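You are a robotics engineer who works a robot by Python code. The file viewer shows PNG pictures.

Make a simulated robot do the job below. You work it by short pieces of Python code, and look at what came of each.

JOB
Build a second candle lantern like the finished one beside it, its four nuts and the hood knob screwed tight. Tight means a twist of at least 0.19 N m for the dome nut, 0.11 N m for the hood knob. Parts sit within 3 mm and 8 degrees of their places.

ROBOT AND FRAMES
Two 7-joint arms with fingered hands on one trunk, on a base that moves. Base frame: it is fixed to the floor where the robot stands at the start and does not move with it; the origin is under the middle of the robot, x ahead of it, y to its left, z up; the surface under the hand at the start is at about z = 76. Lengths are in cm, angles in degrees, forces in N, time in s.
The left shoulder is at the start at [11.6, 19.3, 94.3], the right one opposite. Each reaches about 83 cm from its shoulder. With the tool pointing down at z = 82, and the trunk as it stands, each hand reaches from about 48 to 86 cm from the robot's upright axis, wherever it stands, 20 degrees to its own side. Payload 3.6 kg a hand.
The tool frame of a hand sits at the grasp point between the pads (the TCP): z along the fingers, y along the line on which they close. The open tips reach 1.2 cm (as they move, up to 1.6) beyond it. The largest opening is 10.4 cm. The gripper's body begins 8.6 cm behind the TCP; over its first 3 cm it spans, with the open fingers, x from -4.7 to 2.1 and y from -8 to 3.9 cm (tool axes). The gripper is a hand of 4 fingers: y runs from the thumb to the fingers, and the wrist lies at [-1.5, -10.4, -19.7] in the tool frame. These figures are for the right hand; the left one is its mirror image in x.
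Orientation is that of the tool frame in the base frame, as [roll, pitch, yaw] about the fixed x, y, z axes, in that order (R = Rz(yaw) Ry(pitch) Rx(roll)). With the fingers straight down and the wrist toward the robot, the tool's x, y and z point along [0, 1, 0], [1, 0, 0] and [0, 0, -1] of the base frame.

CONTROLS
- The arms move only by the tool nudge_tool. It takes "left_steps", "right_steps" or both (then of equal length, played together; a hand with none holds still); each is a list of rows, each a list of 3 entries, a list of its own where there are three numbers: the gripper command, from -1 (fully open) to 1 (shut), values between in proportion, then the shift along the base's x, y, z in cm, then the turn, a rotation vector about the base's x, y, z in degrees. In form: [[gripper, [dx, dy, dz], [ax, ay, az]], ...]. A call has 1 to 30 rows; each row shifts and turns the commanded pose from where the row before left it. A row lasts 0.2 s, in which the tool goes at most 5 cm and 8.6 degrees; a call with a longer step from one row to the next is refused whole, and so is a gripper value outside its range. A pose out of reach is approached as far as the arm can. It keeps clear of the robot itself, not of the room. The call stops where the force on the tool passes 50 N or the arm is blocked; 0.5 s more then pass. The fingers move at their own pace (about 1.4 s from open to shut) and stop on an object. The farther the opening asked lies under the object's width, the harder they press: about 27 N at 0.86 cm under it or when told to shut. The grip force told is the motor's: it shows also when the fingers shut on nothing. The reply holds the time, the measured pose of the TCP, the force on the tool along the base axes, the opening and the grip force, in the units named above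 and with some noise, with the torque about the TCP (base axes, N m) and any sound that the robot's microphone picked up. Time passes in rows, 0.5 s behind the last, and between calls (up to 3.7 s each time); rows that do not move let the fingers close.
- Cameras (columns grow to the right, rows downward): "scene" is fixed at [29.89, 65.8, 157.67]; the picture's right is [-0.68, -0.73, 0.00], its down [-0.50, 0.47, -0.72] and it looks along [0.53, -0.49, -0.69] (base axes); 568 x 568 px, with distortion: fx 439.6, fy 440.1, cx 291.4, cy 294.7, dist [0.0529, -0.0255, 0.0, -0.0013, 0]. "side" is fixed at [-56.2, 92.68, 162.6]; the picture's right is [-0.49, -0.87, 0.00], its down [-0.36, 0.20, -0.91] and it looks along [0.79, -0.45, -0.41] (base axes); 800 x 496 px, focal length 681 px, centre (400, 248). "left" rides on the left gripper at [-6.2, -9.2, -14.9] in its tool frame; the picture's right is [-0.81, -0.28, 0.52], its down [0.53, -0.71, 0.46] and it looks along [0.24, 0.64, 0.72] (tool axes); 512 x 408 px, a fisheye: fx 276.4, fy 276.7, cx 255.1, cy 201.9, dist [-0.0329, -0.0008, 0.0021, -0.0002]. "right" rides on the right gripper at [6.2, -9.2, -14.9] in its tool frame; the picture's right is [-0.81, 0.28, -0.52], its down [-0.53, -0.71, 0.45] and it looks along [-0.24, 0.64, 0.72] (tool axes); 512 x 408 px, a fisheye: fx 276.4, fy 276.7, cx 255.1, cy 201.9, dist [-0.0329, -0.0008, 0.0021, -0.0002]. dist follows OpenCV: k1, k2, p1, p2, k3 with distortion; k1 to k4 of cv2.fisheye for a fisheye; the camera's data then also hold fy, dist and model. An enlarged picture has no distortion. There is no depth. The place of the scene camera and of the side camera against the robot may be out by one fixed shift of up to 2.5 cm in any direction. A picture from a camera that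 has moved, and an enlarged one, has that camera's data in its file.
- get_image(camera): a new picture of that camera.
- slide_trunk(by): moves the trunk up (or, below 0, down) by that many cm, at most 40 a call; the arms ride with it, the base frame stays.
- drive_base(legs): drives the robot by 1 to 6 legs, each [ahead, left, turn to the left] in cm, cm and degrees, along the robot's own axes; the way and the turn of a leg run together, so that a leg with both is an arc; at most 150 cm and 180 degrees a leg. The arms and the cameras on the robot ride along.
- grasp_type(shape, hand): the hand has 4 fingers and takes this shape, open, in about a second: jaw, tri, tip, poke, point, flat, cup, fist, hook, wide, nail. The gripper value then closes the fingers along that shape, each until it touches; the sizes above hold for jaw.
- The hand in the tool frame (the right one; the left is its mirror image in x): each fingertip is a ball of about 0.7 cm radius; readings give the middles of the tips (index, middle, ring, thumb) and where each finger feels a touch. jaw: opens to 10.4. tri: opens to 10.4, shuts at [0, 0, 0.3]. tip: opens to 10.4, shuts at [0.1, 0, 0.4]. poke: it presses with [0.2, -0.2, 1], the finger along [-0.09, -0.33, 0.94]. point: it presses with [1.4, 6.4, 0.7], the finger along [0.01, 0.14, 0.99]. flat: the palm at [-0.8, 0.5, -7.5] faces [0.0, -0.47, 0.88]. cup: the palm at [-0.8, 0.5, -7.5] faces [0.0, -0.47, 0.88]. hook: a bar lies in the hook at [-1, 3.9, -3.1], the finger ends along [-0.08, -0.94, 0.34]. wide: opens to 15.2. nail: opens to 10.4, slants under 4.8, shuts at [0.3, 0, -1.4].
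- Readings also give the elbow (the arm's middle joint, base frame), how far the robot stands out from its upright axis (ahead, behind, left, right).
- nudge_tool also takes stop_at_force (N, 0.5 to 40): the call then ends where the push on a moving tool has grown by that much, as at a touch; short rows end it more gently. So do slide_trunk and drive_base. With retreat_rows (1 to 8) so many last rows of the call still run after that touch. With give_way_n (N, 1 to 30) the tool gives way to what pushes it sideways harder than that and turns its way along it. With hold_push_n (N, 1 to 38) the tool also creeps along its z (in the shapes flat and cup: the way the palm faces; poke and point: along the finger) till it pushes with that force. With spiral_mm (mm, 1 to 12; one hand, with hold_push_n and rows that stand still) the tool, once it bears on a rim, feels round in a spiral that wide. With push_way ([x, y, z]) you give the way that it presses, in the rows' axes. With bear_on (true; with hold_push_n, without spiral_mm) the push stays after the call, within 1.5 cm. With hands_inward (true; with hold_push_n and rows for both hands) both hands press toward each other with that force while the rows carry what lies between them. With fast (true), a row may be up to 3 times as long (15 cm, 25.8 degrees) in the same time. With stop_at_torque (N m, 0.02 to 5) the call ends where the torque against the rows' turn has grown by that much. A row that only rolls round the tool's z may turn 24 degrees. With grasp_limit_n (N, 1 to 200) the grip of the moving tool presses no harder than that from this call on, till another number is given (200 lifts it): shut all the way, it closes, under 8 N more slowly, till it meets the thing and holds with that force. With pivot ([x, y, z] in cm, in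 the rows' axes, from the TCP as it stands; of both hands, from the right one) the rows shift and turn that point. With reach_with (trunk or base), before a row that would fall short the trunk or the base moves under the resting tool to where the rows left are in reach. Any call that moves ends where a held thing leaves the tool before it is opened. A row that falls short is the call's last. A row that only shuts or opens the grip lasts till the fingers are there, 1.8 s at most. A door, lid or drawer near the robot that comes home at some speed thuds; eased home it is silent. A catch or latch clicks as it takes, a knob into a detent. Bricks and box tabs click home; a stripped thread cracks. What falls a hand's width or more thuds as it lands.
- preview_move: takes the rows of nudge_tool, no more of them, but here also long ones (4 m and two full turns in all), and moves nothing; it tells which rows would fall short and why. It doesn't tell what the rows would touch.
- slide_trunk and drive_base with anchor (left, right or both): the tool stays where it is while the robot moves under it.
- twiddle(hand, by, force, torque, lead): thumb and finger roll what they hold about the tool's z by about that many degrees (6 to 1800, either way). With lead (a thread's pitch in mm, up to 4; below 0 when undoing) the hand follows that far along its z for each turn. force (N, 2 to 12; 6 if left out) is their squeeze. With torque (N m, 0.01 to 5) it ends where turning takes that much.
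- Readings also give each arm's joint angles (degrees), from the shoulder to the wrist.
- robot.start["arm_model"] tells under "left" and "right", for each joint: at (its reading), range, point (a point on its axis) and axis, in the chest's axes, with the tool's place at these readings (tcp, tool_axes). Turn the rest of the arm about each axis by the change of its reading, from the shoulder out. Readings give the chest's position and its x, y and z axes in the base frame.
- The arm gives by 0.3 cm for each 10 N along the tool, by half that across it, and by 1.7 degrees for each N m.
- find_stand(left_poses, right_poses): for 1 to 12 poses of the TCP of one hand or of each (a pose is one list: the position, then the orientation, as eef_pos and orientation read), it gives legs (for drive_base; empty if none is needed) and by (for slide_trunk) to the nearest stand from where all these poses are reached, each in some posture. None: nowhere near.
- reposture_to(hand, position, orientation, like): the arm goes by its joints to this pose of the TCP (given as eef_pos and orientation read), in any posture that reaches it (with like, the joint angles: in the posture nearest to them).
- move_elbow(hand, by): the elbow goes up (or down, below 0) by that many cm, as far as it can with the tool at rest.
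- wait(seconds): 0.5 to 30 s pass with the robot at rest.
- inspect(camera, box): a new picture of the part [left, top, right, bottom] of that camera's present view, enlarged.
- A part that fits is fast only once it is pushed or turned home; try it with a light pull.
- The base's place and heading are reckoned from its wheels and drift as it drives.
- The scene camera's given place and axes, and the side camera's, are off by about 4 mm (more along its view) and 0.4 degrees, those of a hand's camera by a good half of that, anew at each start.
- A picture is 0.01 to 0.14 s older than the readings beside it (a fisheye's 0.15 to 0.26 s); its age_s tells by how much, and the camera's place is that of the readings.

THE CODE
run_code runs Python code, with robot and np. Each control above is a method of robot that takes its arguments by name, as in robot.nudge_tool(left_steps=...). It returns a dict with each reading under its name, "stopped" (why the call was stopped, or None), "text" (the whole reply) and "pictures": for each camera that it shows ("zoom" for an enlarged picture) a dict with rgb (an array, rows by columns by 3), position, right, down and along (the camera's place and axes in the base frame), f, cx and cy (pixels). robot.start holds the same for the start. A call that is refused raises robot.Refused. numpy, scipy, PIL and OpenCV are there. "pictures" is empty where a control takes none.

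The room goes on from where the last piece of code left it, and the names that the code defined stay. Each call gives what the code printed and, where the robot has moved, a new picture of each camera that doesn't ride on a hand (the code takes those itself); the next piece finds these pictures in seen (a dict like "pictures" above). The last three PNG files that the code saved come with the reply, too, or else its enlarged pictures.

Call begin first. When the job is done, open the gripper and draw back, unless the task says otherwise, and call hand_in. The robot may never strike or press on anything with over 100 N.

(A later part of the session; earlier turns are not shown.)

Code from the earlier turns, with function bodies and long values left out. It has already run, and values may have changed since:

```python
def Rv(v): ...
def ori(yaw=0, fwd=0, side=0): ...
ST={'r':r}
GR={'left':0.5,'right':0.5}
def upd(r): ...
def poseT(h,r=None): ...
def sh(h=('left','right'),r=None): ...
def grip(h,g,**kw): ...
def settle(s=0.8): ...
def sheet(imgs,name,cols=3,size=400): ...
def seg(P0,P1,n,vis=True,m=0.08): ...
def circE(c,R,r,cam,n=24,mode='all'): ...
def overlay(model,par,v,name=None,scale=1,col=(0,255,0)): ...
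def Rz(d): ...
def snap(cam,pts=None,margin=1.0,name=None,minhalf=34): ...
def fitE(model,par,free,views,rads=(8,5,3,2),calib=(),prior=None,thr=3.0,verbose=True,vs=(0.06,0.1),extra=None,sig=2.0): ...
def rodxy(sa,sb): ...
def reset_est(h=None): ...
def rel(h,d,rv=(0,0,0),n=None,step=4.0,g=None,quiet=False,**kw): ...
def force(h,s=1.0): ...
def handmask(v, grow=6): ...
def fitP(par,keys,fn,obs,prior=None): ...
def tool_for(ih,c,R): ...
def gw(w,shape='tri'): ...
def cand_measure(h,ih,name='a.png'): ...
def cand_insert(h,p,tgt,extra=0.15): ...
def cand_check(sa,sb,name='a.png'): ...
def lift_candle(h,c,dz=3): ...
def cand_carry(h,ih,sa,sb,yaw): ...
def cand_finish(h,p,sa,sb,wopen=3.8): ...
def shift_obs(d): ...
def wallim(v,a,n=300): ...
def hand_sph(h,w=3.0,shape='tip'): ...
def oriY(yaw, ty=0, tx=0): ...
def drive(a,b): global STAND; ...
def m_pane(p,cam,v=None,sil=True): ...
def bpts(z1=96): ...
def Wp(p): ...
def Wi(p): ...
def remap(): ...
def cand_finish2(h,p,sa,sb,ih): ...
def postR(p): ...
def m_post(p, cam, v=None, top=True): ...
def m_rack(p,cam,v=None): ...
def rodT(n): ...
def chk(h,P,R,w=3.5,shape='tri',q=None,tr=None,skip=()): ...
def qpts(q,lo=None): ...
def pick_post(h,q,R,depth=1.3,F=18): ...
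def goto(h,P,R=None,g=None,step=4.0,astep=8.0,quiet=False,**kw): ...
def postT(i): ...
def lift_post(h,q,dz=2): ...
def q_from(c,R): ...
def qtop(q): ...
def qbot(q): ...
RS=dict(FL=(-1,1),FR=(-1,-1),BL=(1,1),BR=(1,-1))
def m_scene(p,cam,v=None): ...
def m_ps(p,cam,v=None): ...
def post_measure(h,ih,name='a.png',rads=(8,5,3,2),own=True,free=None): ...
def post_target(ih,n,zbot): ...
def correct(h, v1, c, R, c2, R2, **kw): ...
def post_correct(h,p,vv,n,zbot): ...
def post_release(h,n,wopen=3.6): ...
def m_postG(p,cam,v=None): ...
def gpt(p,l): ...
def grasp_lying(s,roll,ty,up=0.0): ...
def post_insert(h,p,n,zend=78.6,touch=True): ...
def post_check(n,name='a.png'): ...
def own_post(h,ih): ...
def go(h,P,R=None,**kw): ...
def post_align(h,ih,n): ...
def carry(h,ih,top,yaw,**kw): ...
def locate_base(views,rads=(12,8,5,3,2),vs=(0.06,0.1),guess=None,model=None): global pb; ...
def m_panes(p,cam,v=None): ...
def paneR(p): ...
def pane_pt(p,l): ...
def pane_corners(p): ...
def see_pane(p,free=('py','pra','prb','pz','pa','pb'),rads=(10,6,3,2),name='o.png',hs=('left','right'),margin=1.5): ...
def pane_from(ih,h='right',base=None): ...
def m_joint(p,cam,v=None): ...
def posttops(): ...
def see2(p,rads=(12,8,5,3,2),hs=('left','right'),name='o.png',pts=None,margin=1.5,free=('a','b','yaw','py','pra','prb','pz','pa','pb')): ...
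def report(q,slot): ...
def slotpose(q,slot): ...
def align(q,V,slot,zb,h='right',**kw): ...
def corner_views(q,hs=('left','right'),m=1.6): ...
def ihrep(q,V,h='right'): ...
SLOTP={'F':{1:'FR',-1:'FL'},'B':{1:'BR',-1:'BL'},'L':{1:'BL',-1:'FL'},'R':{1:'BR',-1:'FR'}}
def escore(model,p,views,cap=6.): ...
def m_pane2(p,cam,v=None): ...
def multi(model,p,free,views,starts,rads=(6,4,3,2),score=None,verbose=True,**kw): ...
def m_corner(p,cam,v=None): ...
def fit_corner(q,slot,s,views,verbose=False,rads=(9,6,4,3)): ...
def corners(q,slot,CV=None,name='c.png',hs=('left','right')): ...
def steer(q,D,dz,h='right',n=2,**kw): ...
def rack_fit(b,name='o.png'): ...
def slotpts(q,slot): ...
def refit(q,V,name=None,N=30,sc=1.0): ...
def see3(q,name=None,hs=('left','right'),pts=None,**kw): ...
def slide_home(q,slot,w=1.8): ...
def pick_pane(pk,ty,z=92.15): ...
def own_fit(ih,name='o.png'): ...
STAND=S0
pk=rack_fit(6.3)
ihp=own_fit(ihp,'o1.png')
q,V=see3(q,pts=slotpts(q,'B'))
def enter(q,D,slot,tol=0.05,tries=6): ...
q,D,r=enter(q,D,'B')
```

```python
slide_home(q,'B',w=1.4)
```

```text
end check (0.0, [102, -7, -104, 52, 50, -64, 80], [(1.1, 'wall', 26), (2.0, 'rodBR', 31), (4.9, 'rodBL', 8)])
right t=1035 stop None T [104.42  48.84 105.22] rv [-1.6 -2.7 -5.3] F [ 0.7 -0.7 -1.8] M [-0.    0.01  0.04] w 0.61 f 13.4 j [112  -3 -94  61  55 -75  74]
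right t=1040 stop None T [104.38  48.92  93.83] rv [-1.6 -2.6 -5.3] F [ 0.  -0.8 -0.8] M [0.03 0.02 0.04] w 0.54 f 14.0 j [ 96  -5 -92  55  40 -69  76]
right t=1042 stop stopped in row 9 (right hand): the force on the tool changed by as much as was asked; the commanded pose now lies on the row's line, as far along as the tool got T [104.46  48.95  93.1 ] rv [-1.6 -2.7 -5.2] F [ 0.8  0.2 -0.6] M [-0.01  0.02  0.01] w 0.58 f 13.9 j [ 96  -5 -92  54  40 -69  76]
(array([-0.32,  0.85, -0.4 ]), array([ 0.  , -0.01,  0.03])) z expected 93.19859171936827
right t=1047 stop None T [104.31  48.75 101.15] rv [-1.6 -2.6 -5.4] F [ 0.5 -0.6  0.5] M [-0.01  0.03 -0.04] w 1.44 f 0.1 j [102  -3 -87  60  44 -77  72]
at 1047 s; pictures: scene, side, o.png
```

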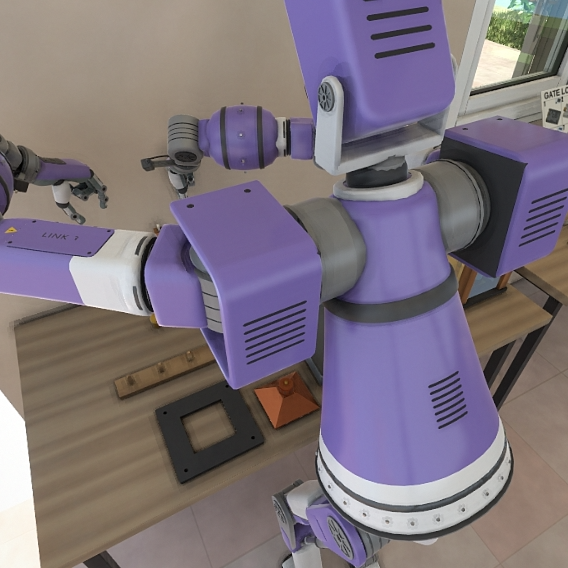

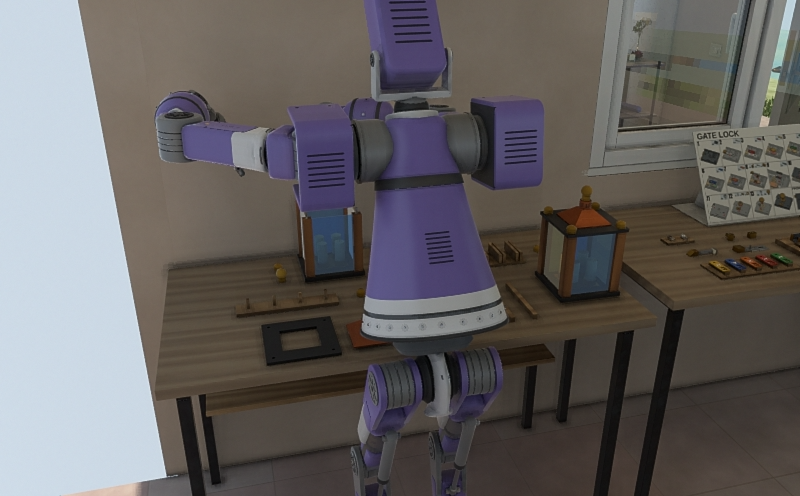

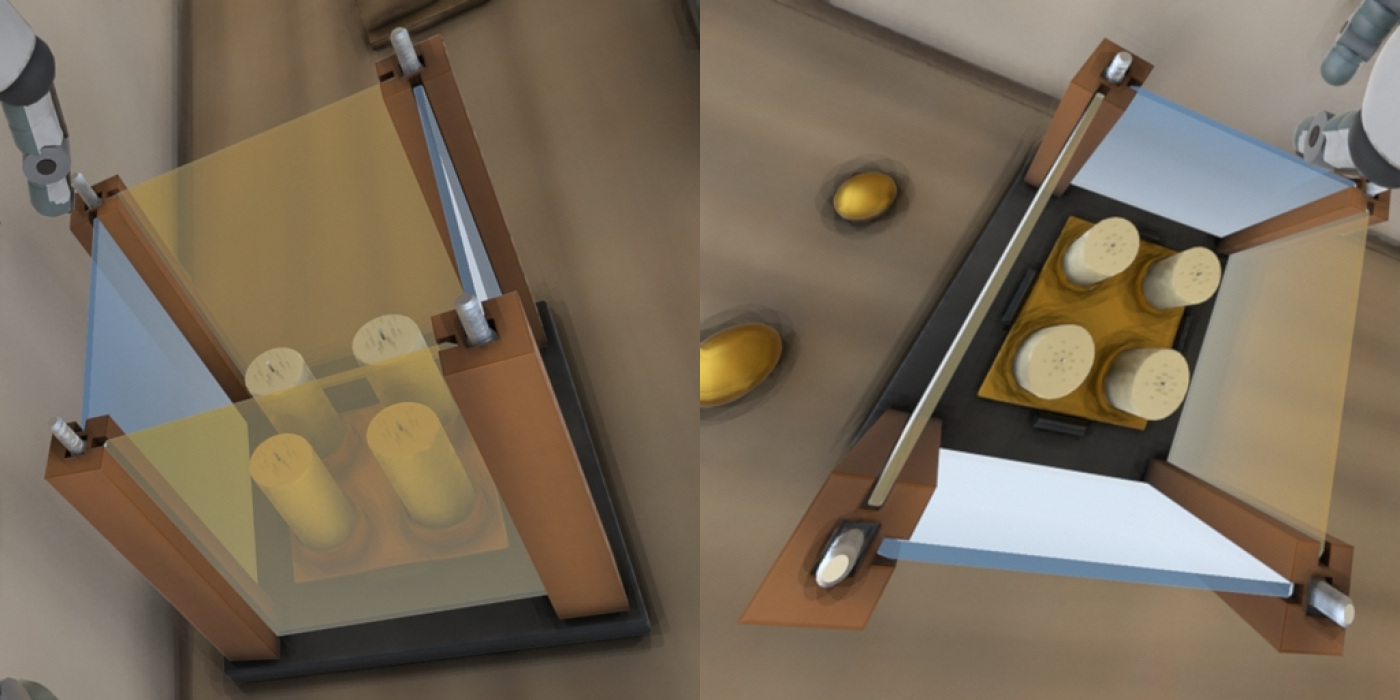

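```python
go('right',[99,46,108],None); go('right',[90,28,108],ori(35,0,5)); go('left',[90,68,108],ori(-25,0,0))
print(Wp([60,63.3,77]),Wp([58.5,46.8,77]))
S0=STAND
for st in [(5,45),(10,45),(15,45),(20,45),(10,52),(15,52),(20,52),(25,45)]:
    STAND=st
    print(st,chk('left',[53.5,63,77],ori(0),5,'tri')[:2],chk('left',[60,69.5,77],ori(-90),5,'tri')[:2],chk('right',[60,56.5,77],ori(90),5,'tri')[:2],chk('right',[58.5,46.5,82],ori(30),5,'tri')[:2])
STAND=S0
v=snap('side',[Wp([68.5,-13,76]),Wp([68.5,-13,106])],9,name='m.png')
```

```text
[60.51 62.94 77.  ] [58.85 46.46 77.  ]
(5, 45) (0.01, [82, 46, -106, 99, 17, -50, 90]) (0.42, [82, 20, -91, 11, 133, -73, -115]) (1.5, [79, -12, -75, 16, 101, -51, -81]) (0.01, [80, 23, -89, 84, 36, -48, 47])
(10, 45) (0.0, [79, 50, -108, 109, 10, -55, 96]) (0.0, [81, 40, -95, 51, 131, -58, -102]) (0.01, [78, 0, -86, 42, 99, -47, -64]) (0.01, [77, 27, -90, 96, 29, -53, 55])
(15, 45) (0.01, [77, 54, -111, 117, 3, -61, 101]) (0.0, [82, 50, -99, 69, 130, -49, -97]) (0.0, [78, 8, -93, 63, 92, -40, -46]) (0.0, [74, 30, -92, 106, 22, -59, 61])
(20, 45) (0.0, [74, 56, -115, 124, -4, -66, 105]) (0.0, [82, 58, -104, 83, 127, -42, -94]) (0.01, [79, 13, -100, 78, 81, -34, -29]) (0.01, [71, 32, -94, 115, 16, -65, 66])
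(10, 52) (0.01, [79, 40, -108, 107, 12, -64, 99]) (0.0, [82, 37, -95, 59, 126, -51, -91]) (0.0, [77, 12, -86, 54, 100, -47, -64]) (0.0, [76, 38, -89, 101, 31, -48, 50])
(15, 52) (0.0, [77, 42, -110, 115, 6, -70, 103]) (0.0, [82, 46, -100, 76, 122, -43, -85]) (0.0, [78, 20, -92, 72, 93, -40, -50]) (0.01, [73, 42, -90, 111, 24, -53, 57])
(20, 52) (0.01, [73, 43, -113, 122, 0, -77, 107]) (0.01, [83, 52, -105, 89, 118, -36, -79]) (0.0, [78, 24, -98, 85, 83, -35, -36]) (0.0, [69, 45, -92, 120, 17, -58, 62])
(25, 45) (0.0, [71, 58, -120, 129, -12, -72, 110]) (0.01, [83, 64, -110, 94, 124, -35, -92]) (0.01, [79, 16, -103, 89, 66, -33, -12]) (0.0, [68, 33, -96, 123, 9, -71, 71])
at 1051 s; pictures: scene, side, m.png
```

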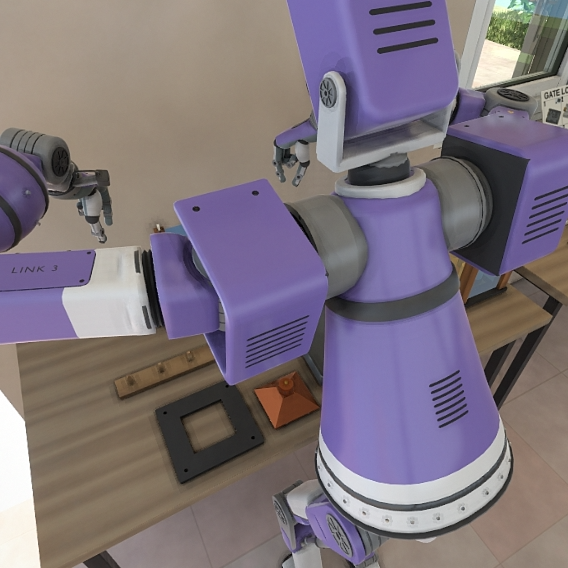

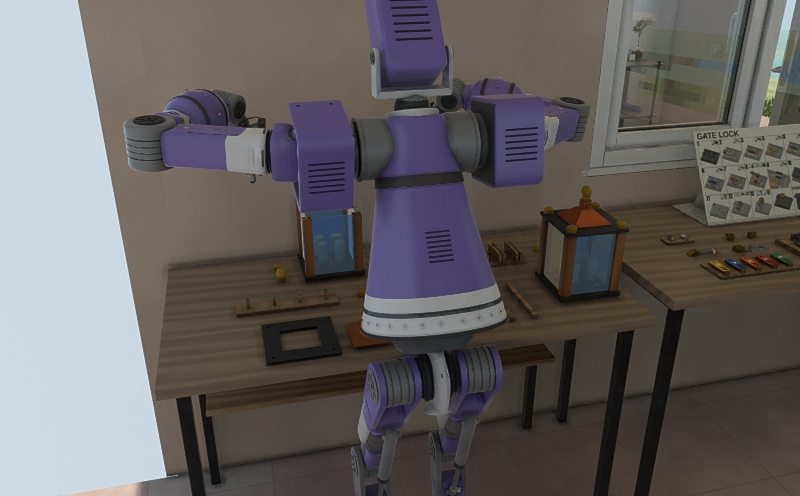

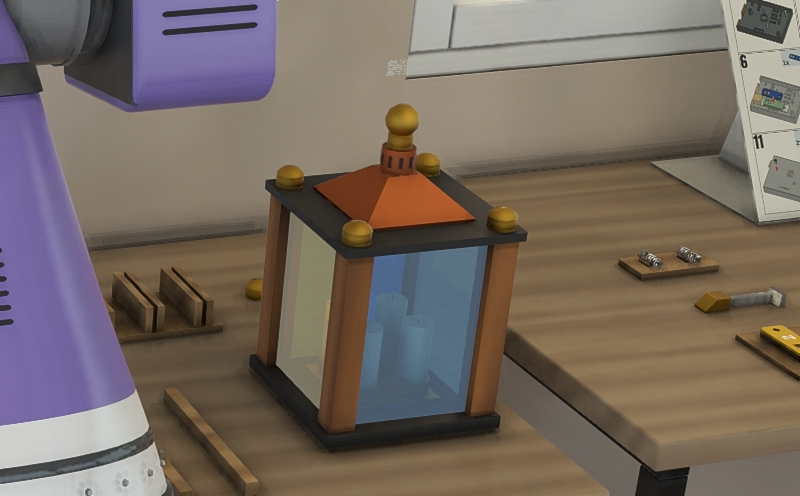

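```python
drive(15,46)
sh('left'); sh('right')
print(chk('left',[62,76,92],ori(-40),3.8,'tip'),chk('right',[62,46,95],ori(45),3.8,'tip'))
go('left',[62,76,94],ori(-40)); go('right',[62,48,96],ori(45)); settle()
fpts=np.array([[60.5+x,62.9+y,77] for x in(-8.5,8.5) for y in(-8.5,8.5)])
VF=[handmask(snap(h,fpts,1.5)) for h in('left','right')]
sheet([x['rgb'] for x in VF],'o.png',2,768)
```

```text
drive None [15.08 46.46 -0.4 ]
left t=1055 stop None T [ 62.89  74.71 107.97] rv [ -0.1  -0.1 -25.1] F [-0.4 -0.5  0.3] M [-0.02 -0.04 -0.02] w 3.84 f 0.2 j [ 122   78 -101  114   85  -55   14]
right t=1055 stop None T [ 62.9   34.83 107.96] rv [ 4.9 -1.6 35. ] F [-0.5 -0.3  0.3] M [-0.01 -0.01  0.  ] w 1.44 f 0.1 j [101  56 -77 118  74 -60  30]
(0.01, [106, 75, -110, 104, 93, -31, -16], [(29.0, 'rodFL', 26), (38.1, 'rodFR', 26), (41.0, 'rodBL', 26)]) (0.0, [92, 37, -87, 111, 53, -57, 35], [(23.1, 'model', 39), (23.8, 'rodFR', 12), (25.1, 'rodFL', 26)])
at 1059 s; pictures: scene, side, o.png
```

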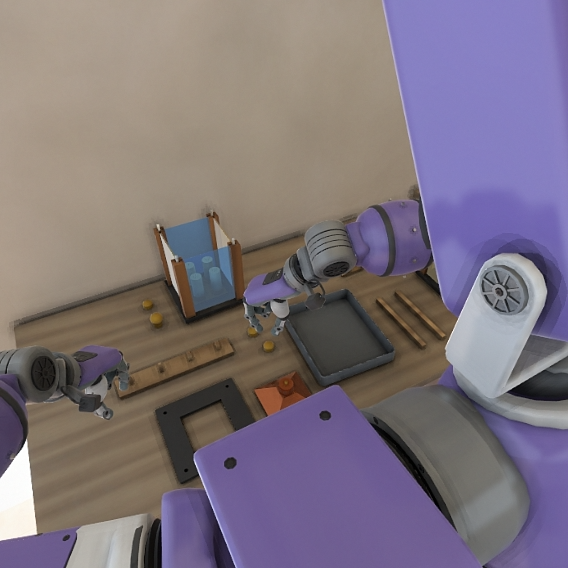

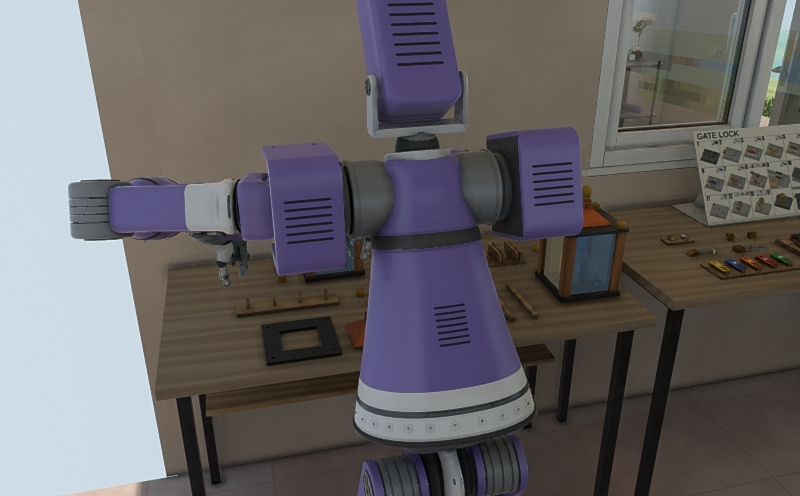

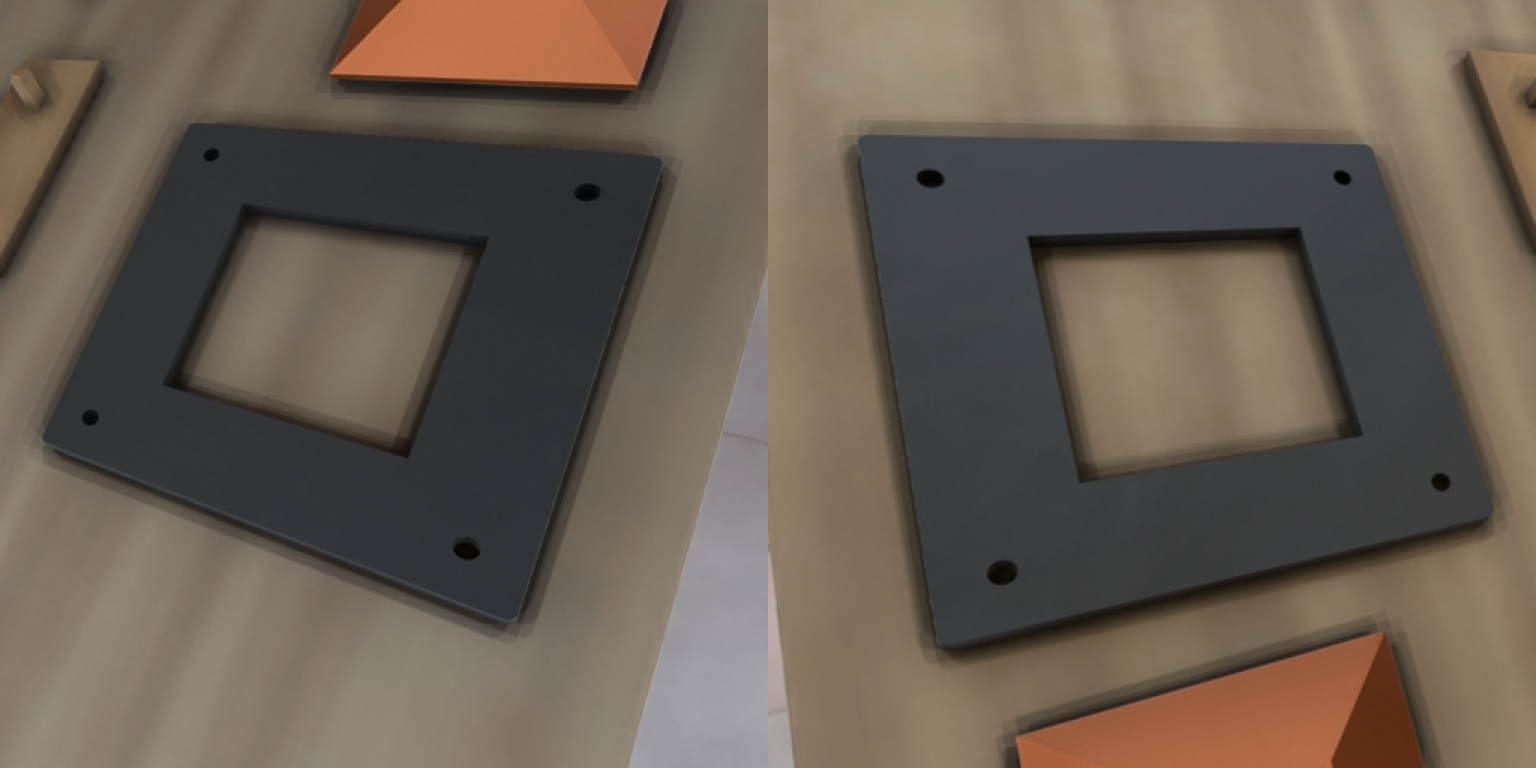

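```python
def frR(p): return Rz(p['fy'])@Rv([p['fra'],p['frb'],0])
def fr_pt(p,l): return (np.array([p['fa'],p['fb'],p['fz']])+frR(p)@np.array(l,float))[None]
def m_frame(p,cam,v=None):
    R=frR(p); c=np.array([p['fa'],p['fb'],p['fz']]); l=(cam-c)@R; o,i,t=p['fo'],p['fi'],p['ft']; L=[]; up=l[2]>0
    for k in range(4):
        Q=R@Rz(90*k); lk=(cam-c)@Q
        out_vis=lk[0]>o
        L.append(seg(c+Q@[o,-o+.6,0],c+Q@[o,o-.6,0],20,not out_vis,0.0))
        L.append(seg(c+Q@[o,-o+.6,-t],c+Q@[o,o-.6,-t],20,out_vis,0.0))
        in_vis=lk[0]<i
        L.append(seg(c+Q@[i,-i+.3,0],c+Q@[i,i-.3,0],14,True,0.0))
        L.append(seg(c+Q@[i,-i+.8,-t],c+Q@[i,i-.8,-t],12,in_vis,0.0))
        L+=circE(c+Q@[p['fs'],p['fs'],0],R,p['fr'],cam,16)
    return L
k=512/768
pf=dict(fa=60.5,fb=62.9,fz=76.7,fy=0,fra=0,frb=0,fo=8.5,fi=4.3,ft=0.7,fs=6.8,fr=0.35)
obs=[(VF[0],(6.8,-6.8,0),211*k,155*k),(VF[0],(-6.8,-6.8,0),587*k,192*k),(VF[0],(6.8,6.8,0),90*k,418*k),(VF[0],(-6.8,6.8,0),466*k,549*k),
     (VF[1],(-6.8,6.8,0),(930-768)*k,179*k),(VF[1],(6.8,6.8,0),(1342-768)*k,177*k),(VF[1],(6.8,-6.8,0),(1440-768)*k,482*k),(VF[1],(-6.8,-6.8,0),(1002-768)*k,573*k)]
pf=fitP(pf,['fa','fb','fz','fy'],fr_pt,obs)
pf=fitE(m_frame,pf,['fa','fb','fz','fy','fo','fi','ft','fs','fr'],VF,rads=(5,3,2),thr=1.5)
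sheet([overlay(m_frame,pf,x,scale=2) for x in VF],'o.png',2,900)
```

```text
{'fa': 60.35, 'fb': 62.63, 'fz': 76.73, 'fy': -0.69} 2.0
fa=60.330(0.07) fb=62.658(0.06) fz=76.840(0.14) fy=-0.727(0.10) fo=8.492(0.03) fi=4.412(0.02) ft=0.762(0.06) fs=6.792(0.03) fr=0.346(0.01) | n,med [(209, 0.24), (205, 0.29)]
at 1059 s; pictures: o.png
```

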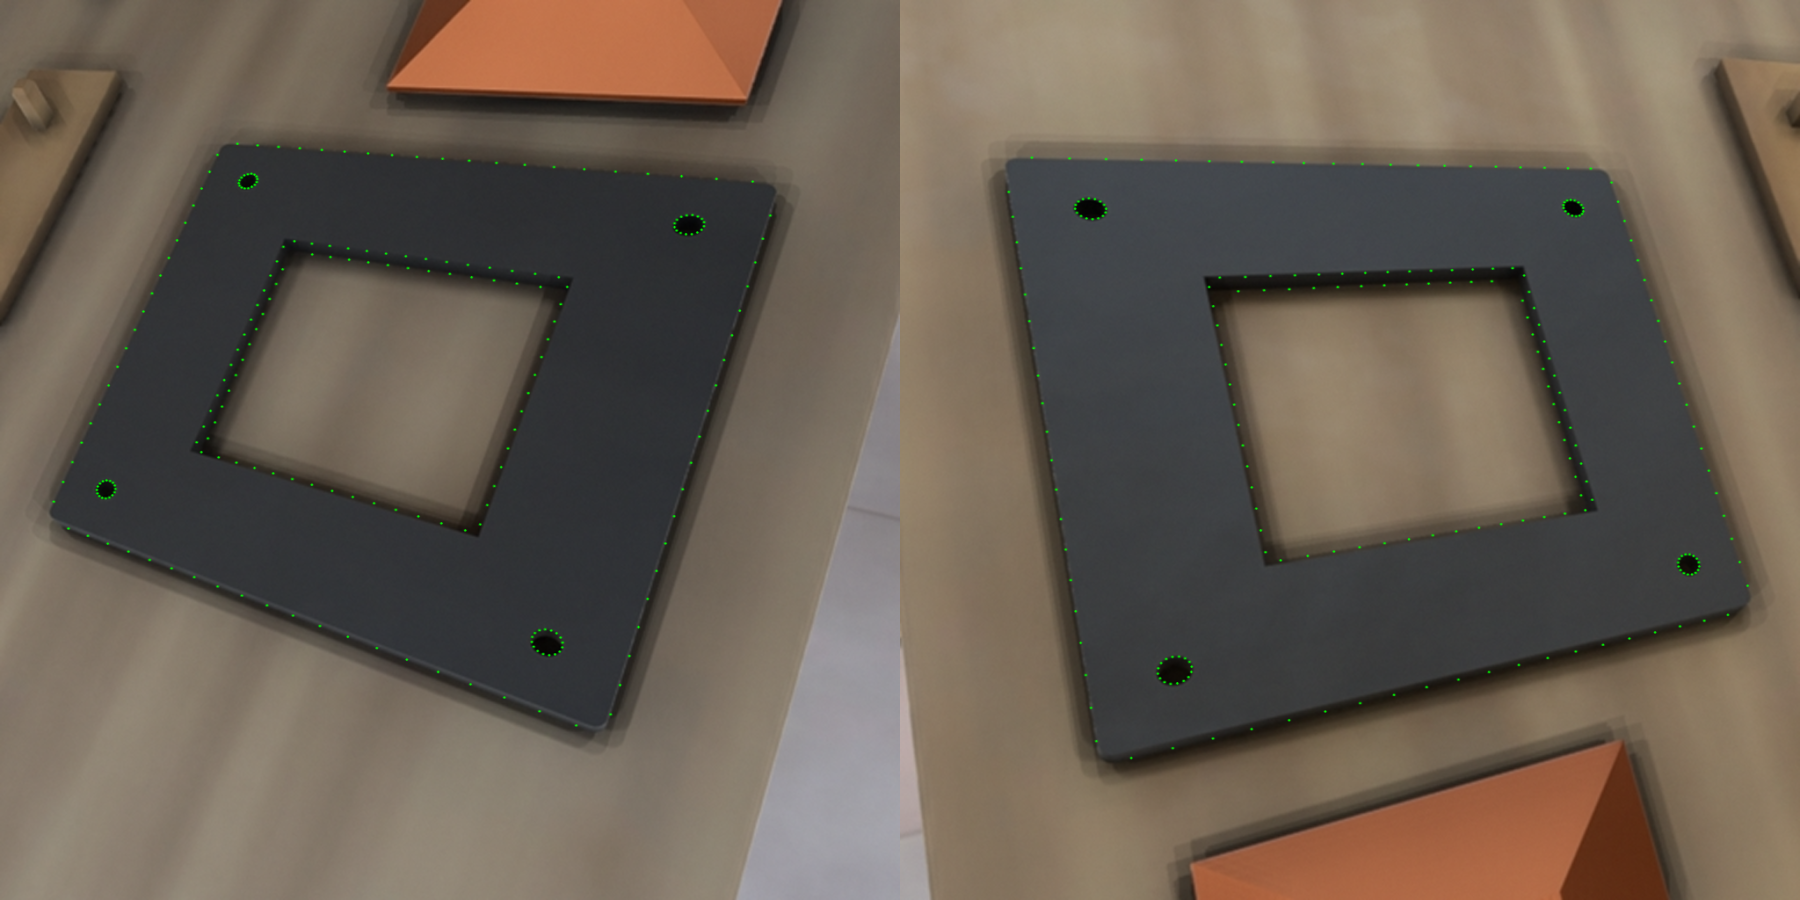

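```python
pf.update(fo=8.5,fi=4.41,ft=0.8,fs=6.8,fr=0.35)
pf=fitE(m_frame,pf,['fa','fb','fz','fy'],VF,rads=(3,2),thr=1.5)
upd(robot.grasp_type(shape='tri',hand='left')); GR['left']=-1
G=fr_pt(pf,[-6.455,0,0])[0]; print(G)
print(chk('left',[G[0],G[1],77.2],ori(pf['fy']),5.6,'tri'))
go('right',[62,45,96],ori(50))
go('left',[G[0],G[1],90],ori(pf['fy']),g=gw(5.6)); go('left',[G[0],G[1],79],ori(pf['fy'])); settle(); sh('left'); print(ST['r']['left_fingertips'])
VF=[handmask(snap(h,fpts,1.5)) for h in('left','right')]
pf=fitE(m_frame,pf,['fa','fb','fz','fy'],VF,rads=(8,5,3,2),thr=1.5)
sheet([overlay(m_frame,pf,x,scale=2) for x in VF],'o.png',2,800)
```

```text
fa=60.332(0.06) fb=62.653(0.06) fz=76.809(0.06) fy=-0.730(0.10) | n,med [(220, 0.29), (205, 0.32)]
[53.88 62.74 76.81]
(0.0, [66, 53, -97, 117, 4, -63, 92], [(29.7, 'rodFL', 30), (35.2, 'rodFR', 30), (43.1, 'rodBL', 30)])
left t=1064 stop None T [53.94 62.59 79.02] rv [-0.1 -0.1 -0.8] F [-0.2  0.3 -1.1] M [-0.03 -0.03  0.  ] w 5.73 f 0.1 j [  76   54 -106  120    6  -64   97]
[[-0.95, 3.58, 0.37], [0.77, 3.54, 0.41], [2.39, -0.71, -5.51], [-0.08, -3.7, 0.29]]
fa=60.337(0.06) fb=62.620(0.06) fz=76.779(0.06) fy=-0.798(0.11) | n,med [(129, 0.66), (208, 0.47)]
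at 1064 s; pictures: scene, side, o.png
```

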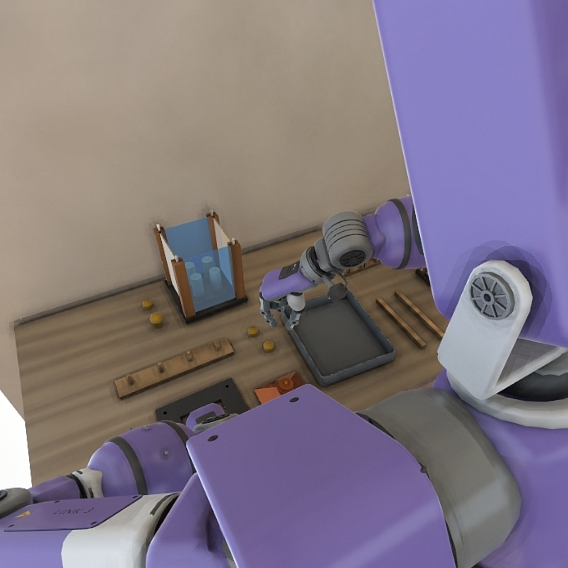

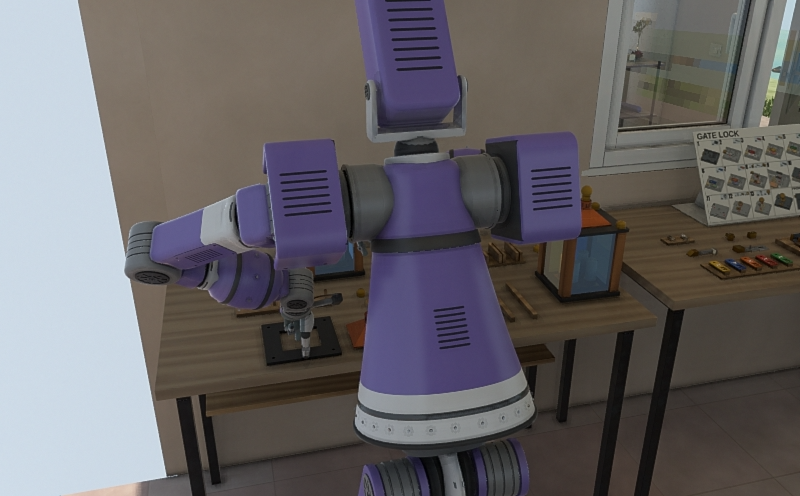

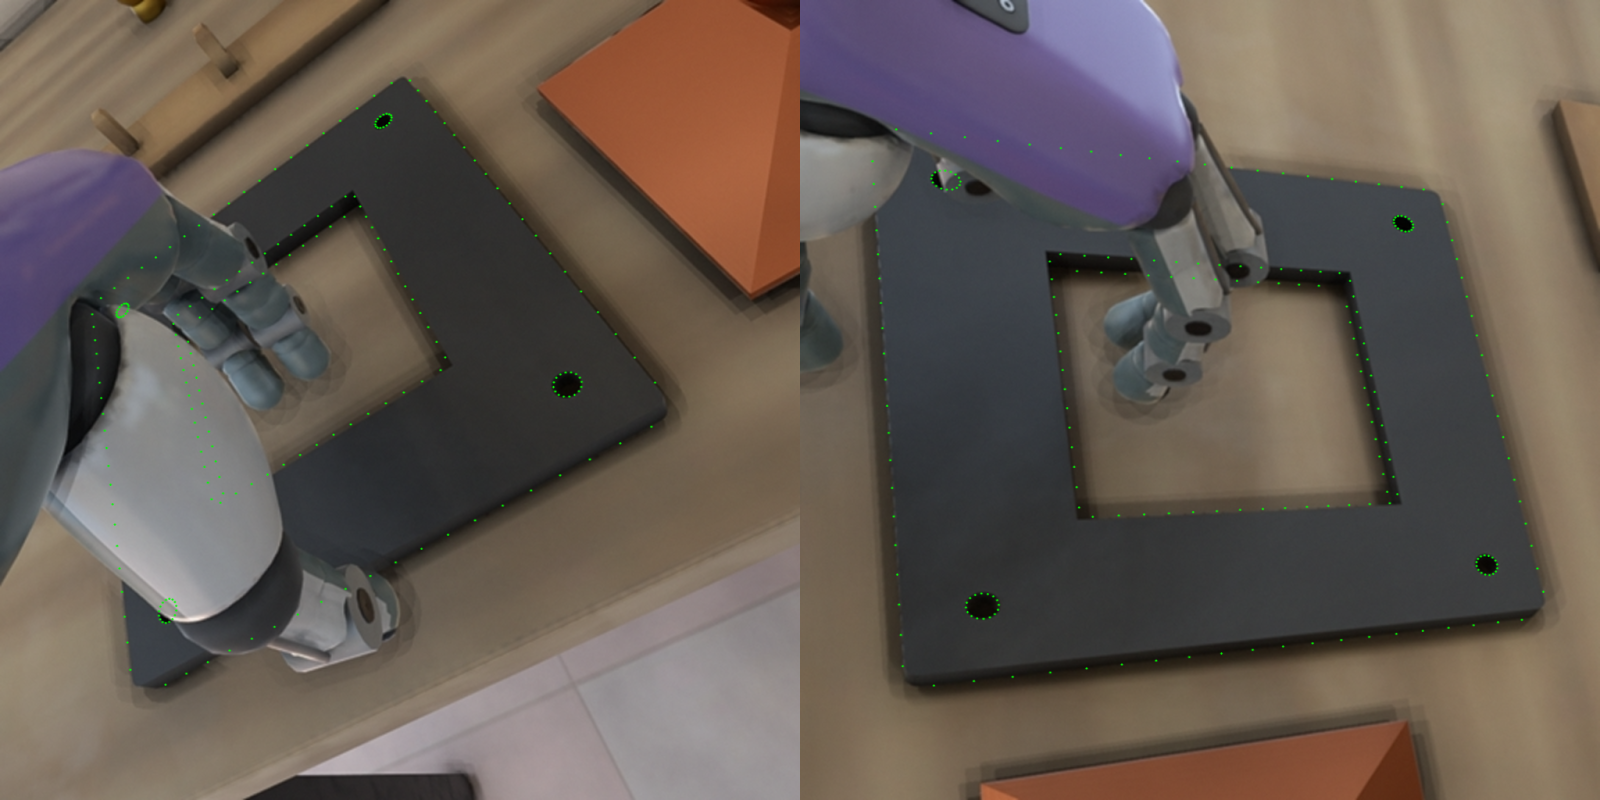

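```python
G=fr_pt(pf,[-6.455,0,0])[0]
go('left',[G[0]+0.05,G[1]+0.08,77.9],ori(pf['fy']),g=gw(4.9),step=0.5); settle(0.5)
r=rel('left',[0,0,-1.2],n=12,stop_at_force=2.5); print(force('left'))
grip('left',1,grasp_limit_n=27); settle(); sh('left'); print(ST['r']['left_fingertips'],ST['r']['left_touch'],force('left'))
```

```text
left t=1068 stop stopped in row 10 (left hand): the force on the tool changed by as much as was asked; the commanded pose now lies on the row's line, as far along as the tool got T [54.03 62.88 77.22] rv [-0.1 -0.1 -0.8] F [-0.   0.4  0.5] M [ 0.02 -0.01 -0.01] w 5.06 f 0.2 j [  74   53 -106  116    4  -62   98]
(array([-0.24,  0.14,  0.4 ]), array([ 0.03, -0.  , -0.02]))
left t=1070 stop None T [54.1  62.72 77.6 ] rv [-0.2 -0.2 -0.7] F [-0.4  0.1 11. ] M [-0.03  0.16  0.18] w 2.7 f 26.7 j [  74   53 -106  117    5  -62   98]
[[-0.74, 1.63, 0.21], [1.02, 1.93, 0.28], [2.44, -0.69, -6.12], [-0.02, -1.97, 0.2]] [[-1.12, 1.74, 1.02], [0.67, 1.7, 1.09], None, [0.37, -2.22, 0.91]] (array([-0.07, -0.12, 10.9 ]), array([-0.04, -0.  ,  0.12]))
at 1072 s; pictures: scene, side
```

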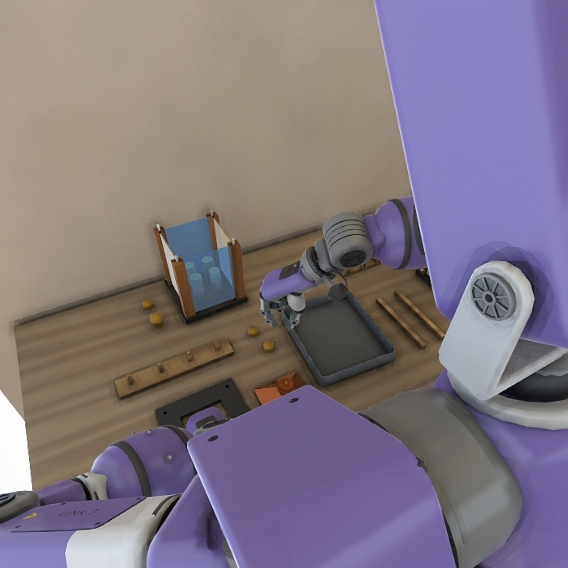

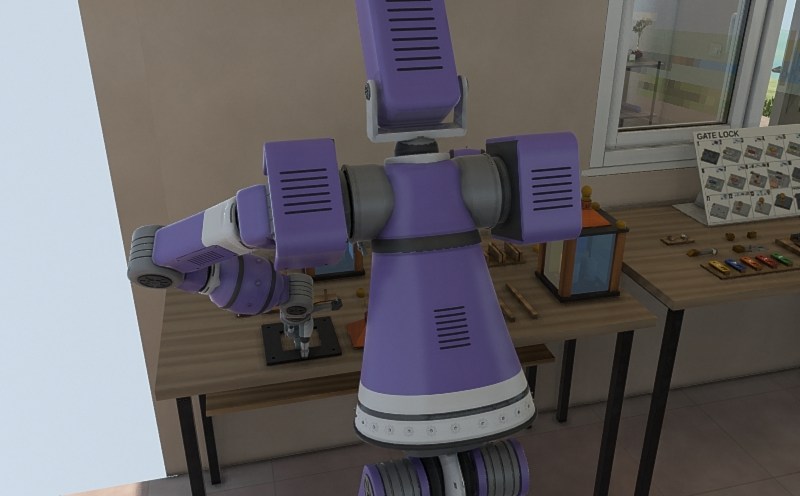

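```python
rel('left',[0,0,1.2],n=4,g=gw(2.9)); rel('left',[0,0,4],n=4,g=gw(2.9))
upd(robot.grasp_type(shape='nail',hand='left')); GR['left']=-1; reset_est('left')
for w in (7,6,5.4,4.8,4.1,3.3,2.5):
    grip('left',gw(w)); settle(0.5); print(w,ST['r']['left_gripper_width'],ST['r']['left_fingertips'][0],ST['r']['left_fingertips'][3])
grip('left',gw(4.8)); settle(0.5)
VF=[handmask(snap(h,fpts,1.5)) for h in('left','right')]
pf=fitE(m_frame,pf,['fa','fb','fz','fy'],VF,rads=(8,5,3,2),thr=1.5)
print(chk('right',[60,46,84],ori(60,0,25),1.4,'tip'))
P=poseT('left')[0]; a=snap('right',[P],5); b=snap('left',[P],4); sheet([a['rgb'],b['rgb']],'o.png',2,700)
```

```text
left t=1073 stop None T [53.92 62.68 78.3 ] rv [-0.  -0.1 -0.7] F [-0.1 -0.2 -0.2] M [ 0.01 -0.04 -0.02] w 3.03 f 0.0 j [  75   54 -106  119    5  -63   97]
left t=1074 stop None T [53.94 62.72 82.33] rv [-0.  -0.1 -0.7] F [-0.7 -0.9 -0.4] M [0.   0.02 0.  ] w 2.99 f 0.1 j [  78   57 -104  125   10  -67   93]
7 7.32 [0.02, 4.33, 0.45] [-0.03, -4.45, 0.26]
6 6.22 [-0.06, 3.75, -0.29] [0.03, -3.89, -0.34]
5.4 5.54 [0.02, 3.46, -0.73] [0.01, -3.66, -0.89]
4.8 4.99 [-0.07, 3.22, -1.24] [-0.15, -3.28, -1.32]
4.1 4.33 [-0.12, 2.81, -1.33] [-0.11, -2.92, -1.49]
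3.3 3.52 [-0.27, 2.39, -1.4] [-0.2, -2.45, -1.5]
2.5 2.73 [-0.18, 2.14, -1.42] [-0.31, -2.2, -1.47]
fa=60.316(0.06) fb=62.621(0.06) fz=76.804(0.06) fy=-0.763(0.11) | n,med [(120, 0.45), (222, 0.45)]
(0.01, [72, 42, -88, 94, 108, -15, -41], [(20.1, 'model', 36), (24.8, 'rodFR', 12), (24.9, 'modelhood', 36)])
at 1088 s; pictures: scene, side, o.png
```

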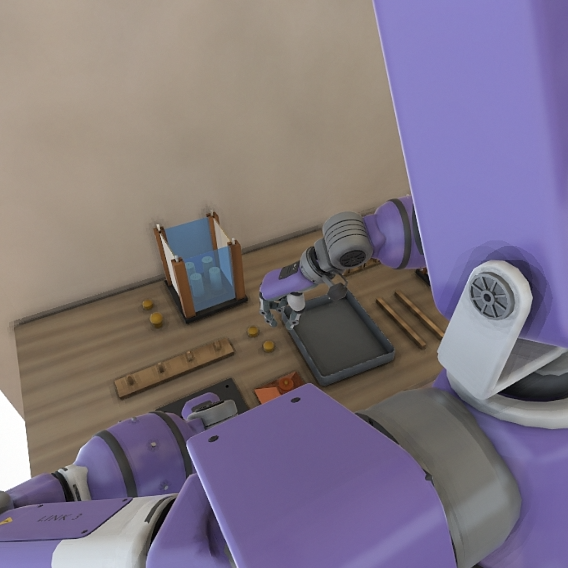

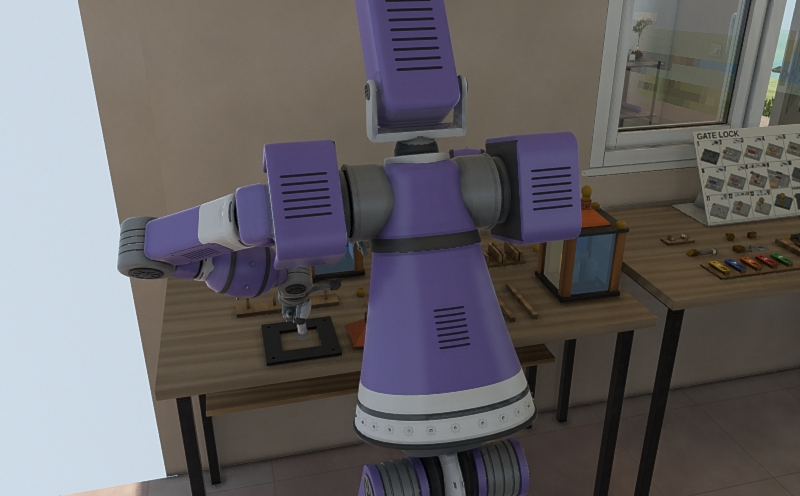

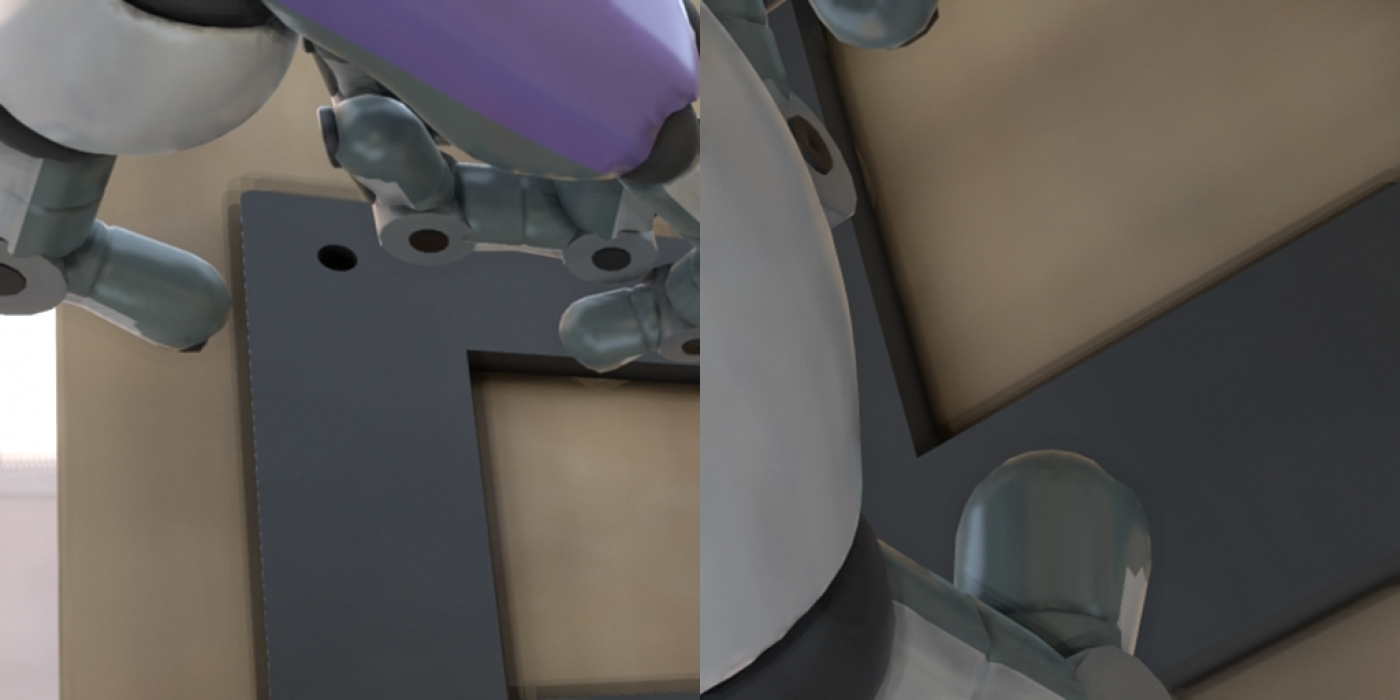

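```python
upd(robot.grasp_type(shape='tri',hand='left')); GR['left']=-1; reset_est('left')
grip('left',gw(5.6)); settle(0.5)
ep=np.array([[49,54,76],[49,66,76]])
VE=[handmask(snap(h,ep,3)) for h in('left','right')]
def m_edge(p,cam,v=None): return [seg([p['e']-6*p['es'],54,76],[p['e']+6*p['es'],66,76],40)]
for x in VE:
    pe=fitE(m_edge,dict(e=49,es=0),['e','es'],[x],rads=(30,15,6,3),vs=None); x['ov']=overlay(m_edge,pe,x,scale=1.5)
sheet([x['ov'] for x in VE],'o.png',2,700)
print(chk('left',[45,62.7,76.8],ori(0),5,'tri'))
```

```text
e=48.370(0.02) es=-0.037(0.01) | n,med [(32, 1.24)]
e=48.600(0.01) es=0.013(0.00) | n,med [(40, 0.09)]
(0.01, [64, 56, -109, 128, -9, -72, 104], [(38.7, 'rodFL', 30), (43.1, 'rodFR', 30), (52.2, 'rodBL', 30)])
at 1091 s; pictures: scene, side, o.png
```

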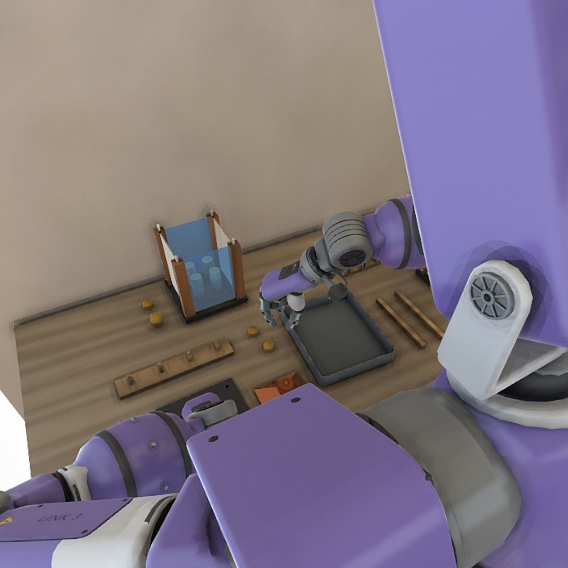

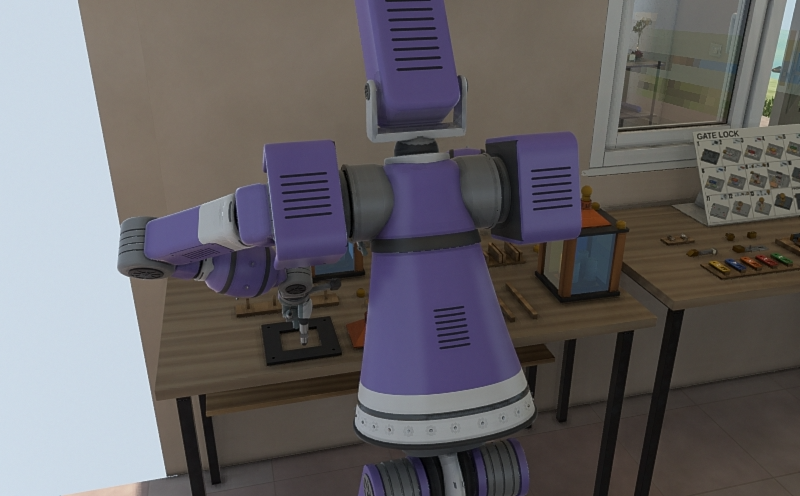

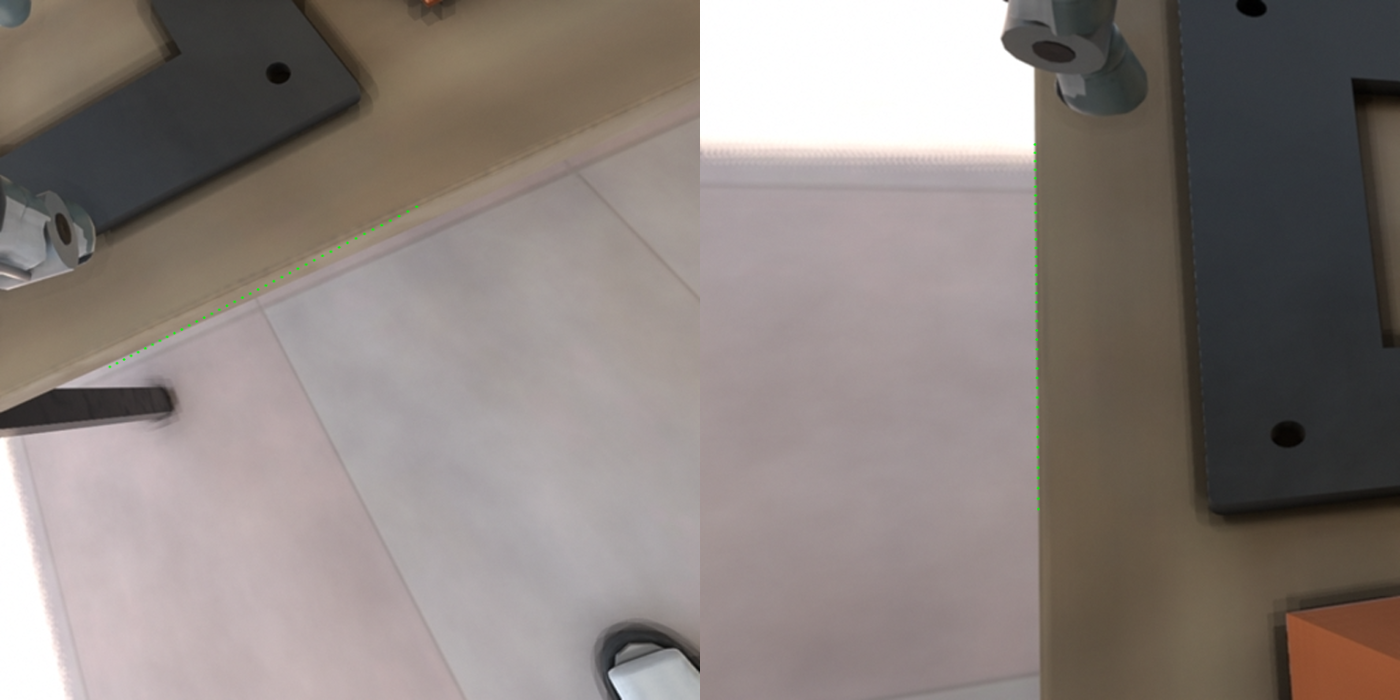

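```python
G=fr_pt(pf,[-6.455,0,0])[0]
go('left',[G[0]+0.1,G[1]+0.08,79],ori(pf['fy']),g=gw(4.7),step=1); settle(0.5)
go('left',[G[0]+0.1,G[1]+0.08,77.8],ori(pf['fy']),step=0.5)
r=rel('left',[0,0,-1.0],n=10,stop_at_force=2.5); print(force('left'), ST['r']['left_touch'],ST['r']['left_fingertips'])
u=-frR(pf)[:,0]
r=rel('left',u*5+[0,0,-0.03],n=20,stop_at_force=8); print(force('left'), ST['r']['left_touch'])
def frpts(p): return np.vstack([fr_pt(p,[x,y,0]) for x in(-8.5,8.5) for y in(-8.5,8.5)])
def see_frame(p,free=('fa','fb','fz','fy'),hs=('left','right'),rads=(14,8,5,3,2),name='o.png',starts=None,prior=None):
    V=[handmask(snap(h,frpts(p),1.5)) for h in hs]
    p=multi(m_frame,p,free,V,starts or [{}],rads=rads,thr=1.5,prior=prior)
    if name: sheet([overlay(m_frame,p,x,scale=2) for x in V],name,2,700)
    return p,V
pf['fa']-=4.6
pf,VF=see_frame(pf,starts=[dict(fa=x) for x in(-0.4,0,0.4,0.8)])
```

```text
left t=1096 stop stopped in row 9 (left hand): the force on the tool changed by as much as was asked; the commanded pose now lies on the row's line, as far along as the tool got T [53.8  62.73 77.2 ] rv [ 0.1 -0.  -0.7] F [-0.7  0.   0.6] M [0.04 0.   0.03] w 4.89 f 0.0 j [  73   53 -106  117    4  -62   97]
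(array([-0.24, -0.68,  1.9 ]), array([ 0.03, -0.08,  0.02])) [None, [1.23, 3.12, 1.24], None, None] [[-0.91, 3.13, 0.47], [0.85, 3.17, 0.44], [2.51, -0.6, -5.42], [-0.02, -3.23, 0.29]]
left t=1101 stop None T [49.07 62.95 77.23] rv [ 0.   0.  -0.7] F [ 0.4 -0.3  0.5] M [ 0.   -0.01  0.03] w 4.88 f 0.0 j [  68   56 -106  124   -3  -67  100]
(array([ 0.54, -0.48,  1.3 ]), array([ 0.03, -0.02,  0.03])) [[-0.85, 2.52, 0.52], [1.11, 2.85, 0.78], None, None]
score 2.26 {'fa': 56.1, 'fb': 62.71, 'fz': 76.83, 'fy': -0.68}
at 1102 s; pictures: scene, side, o.png
```

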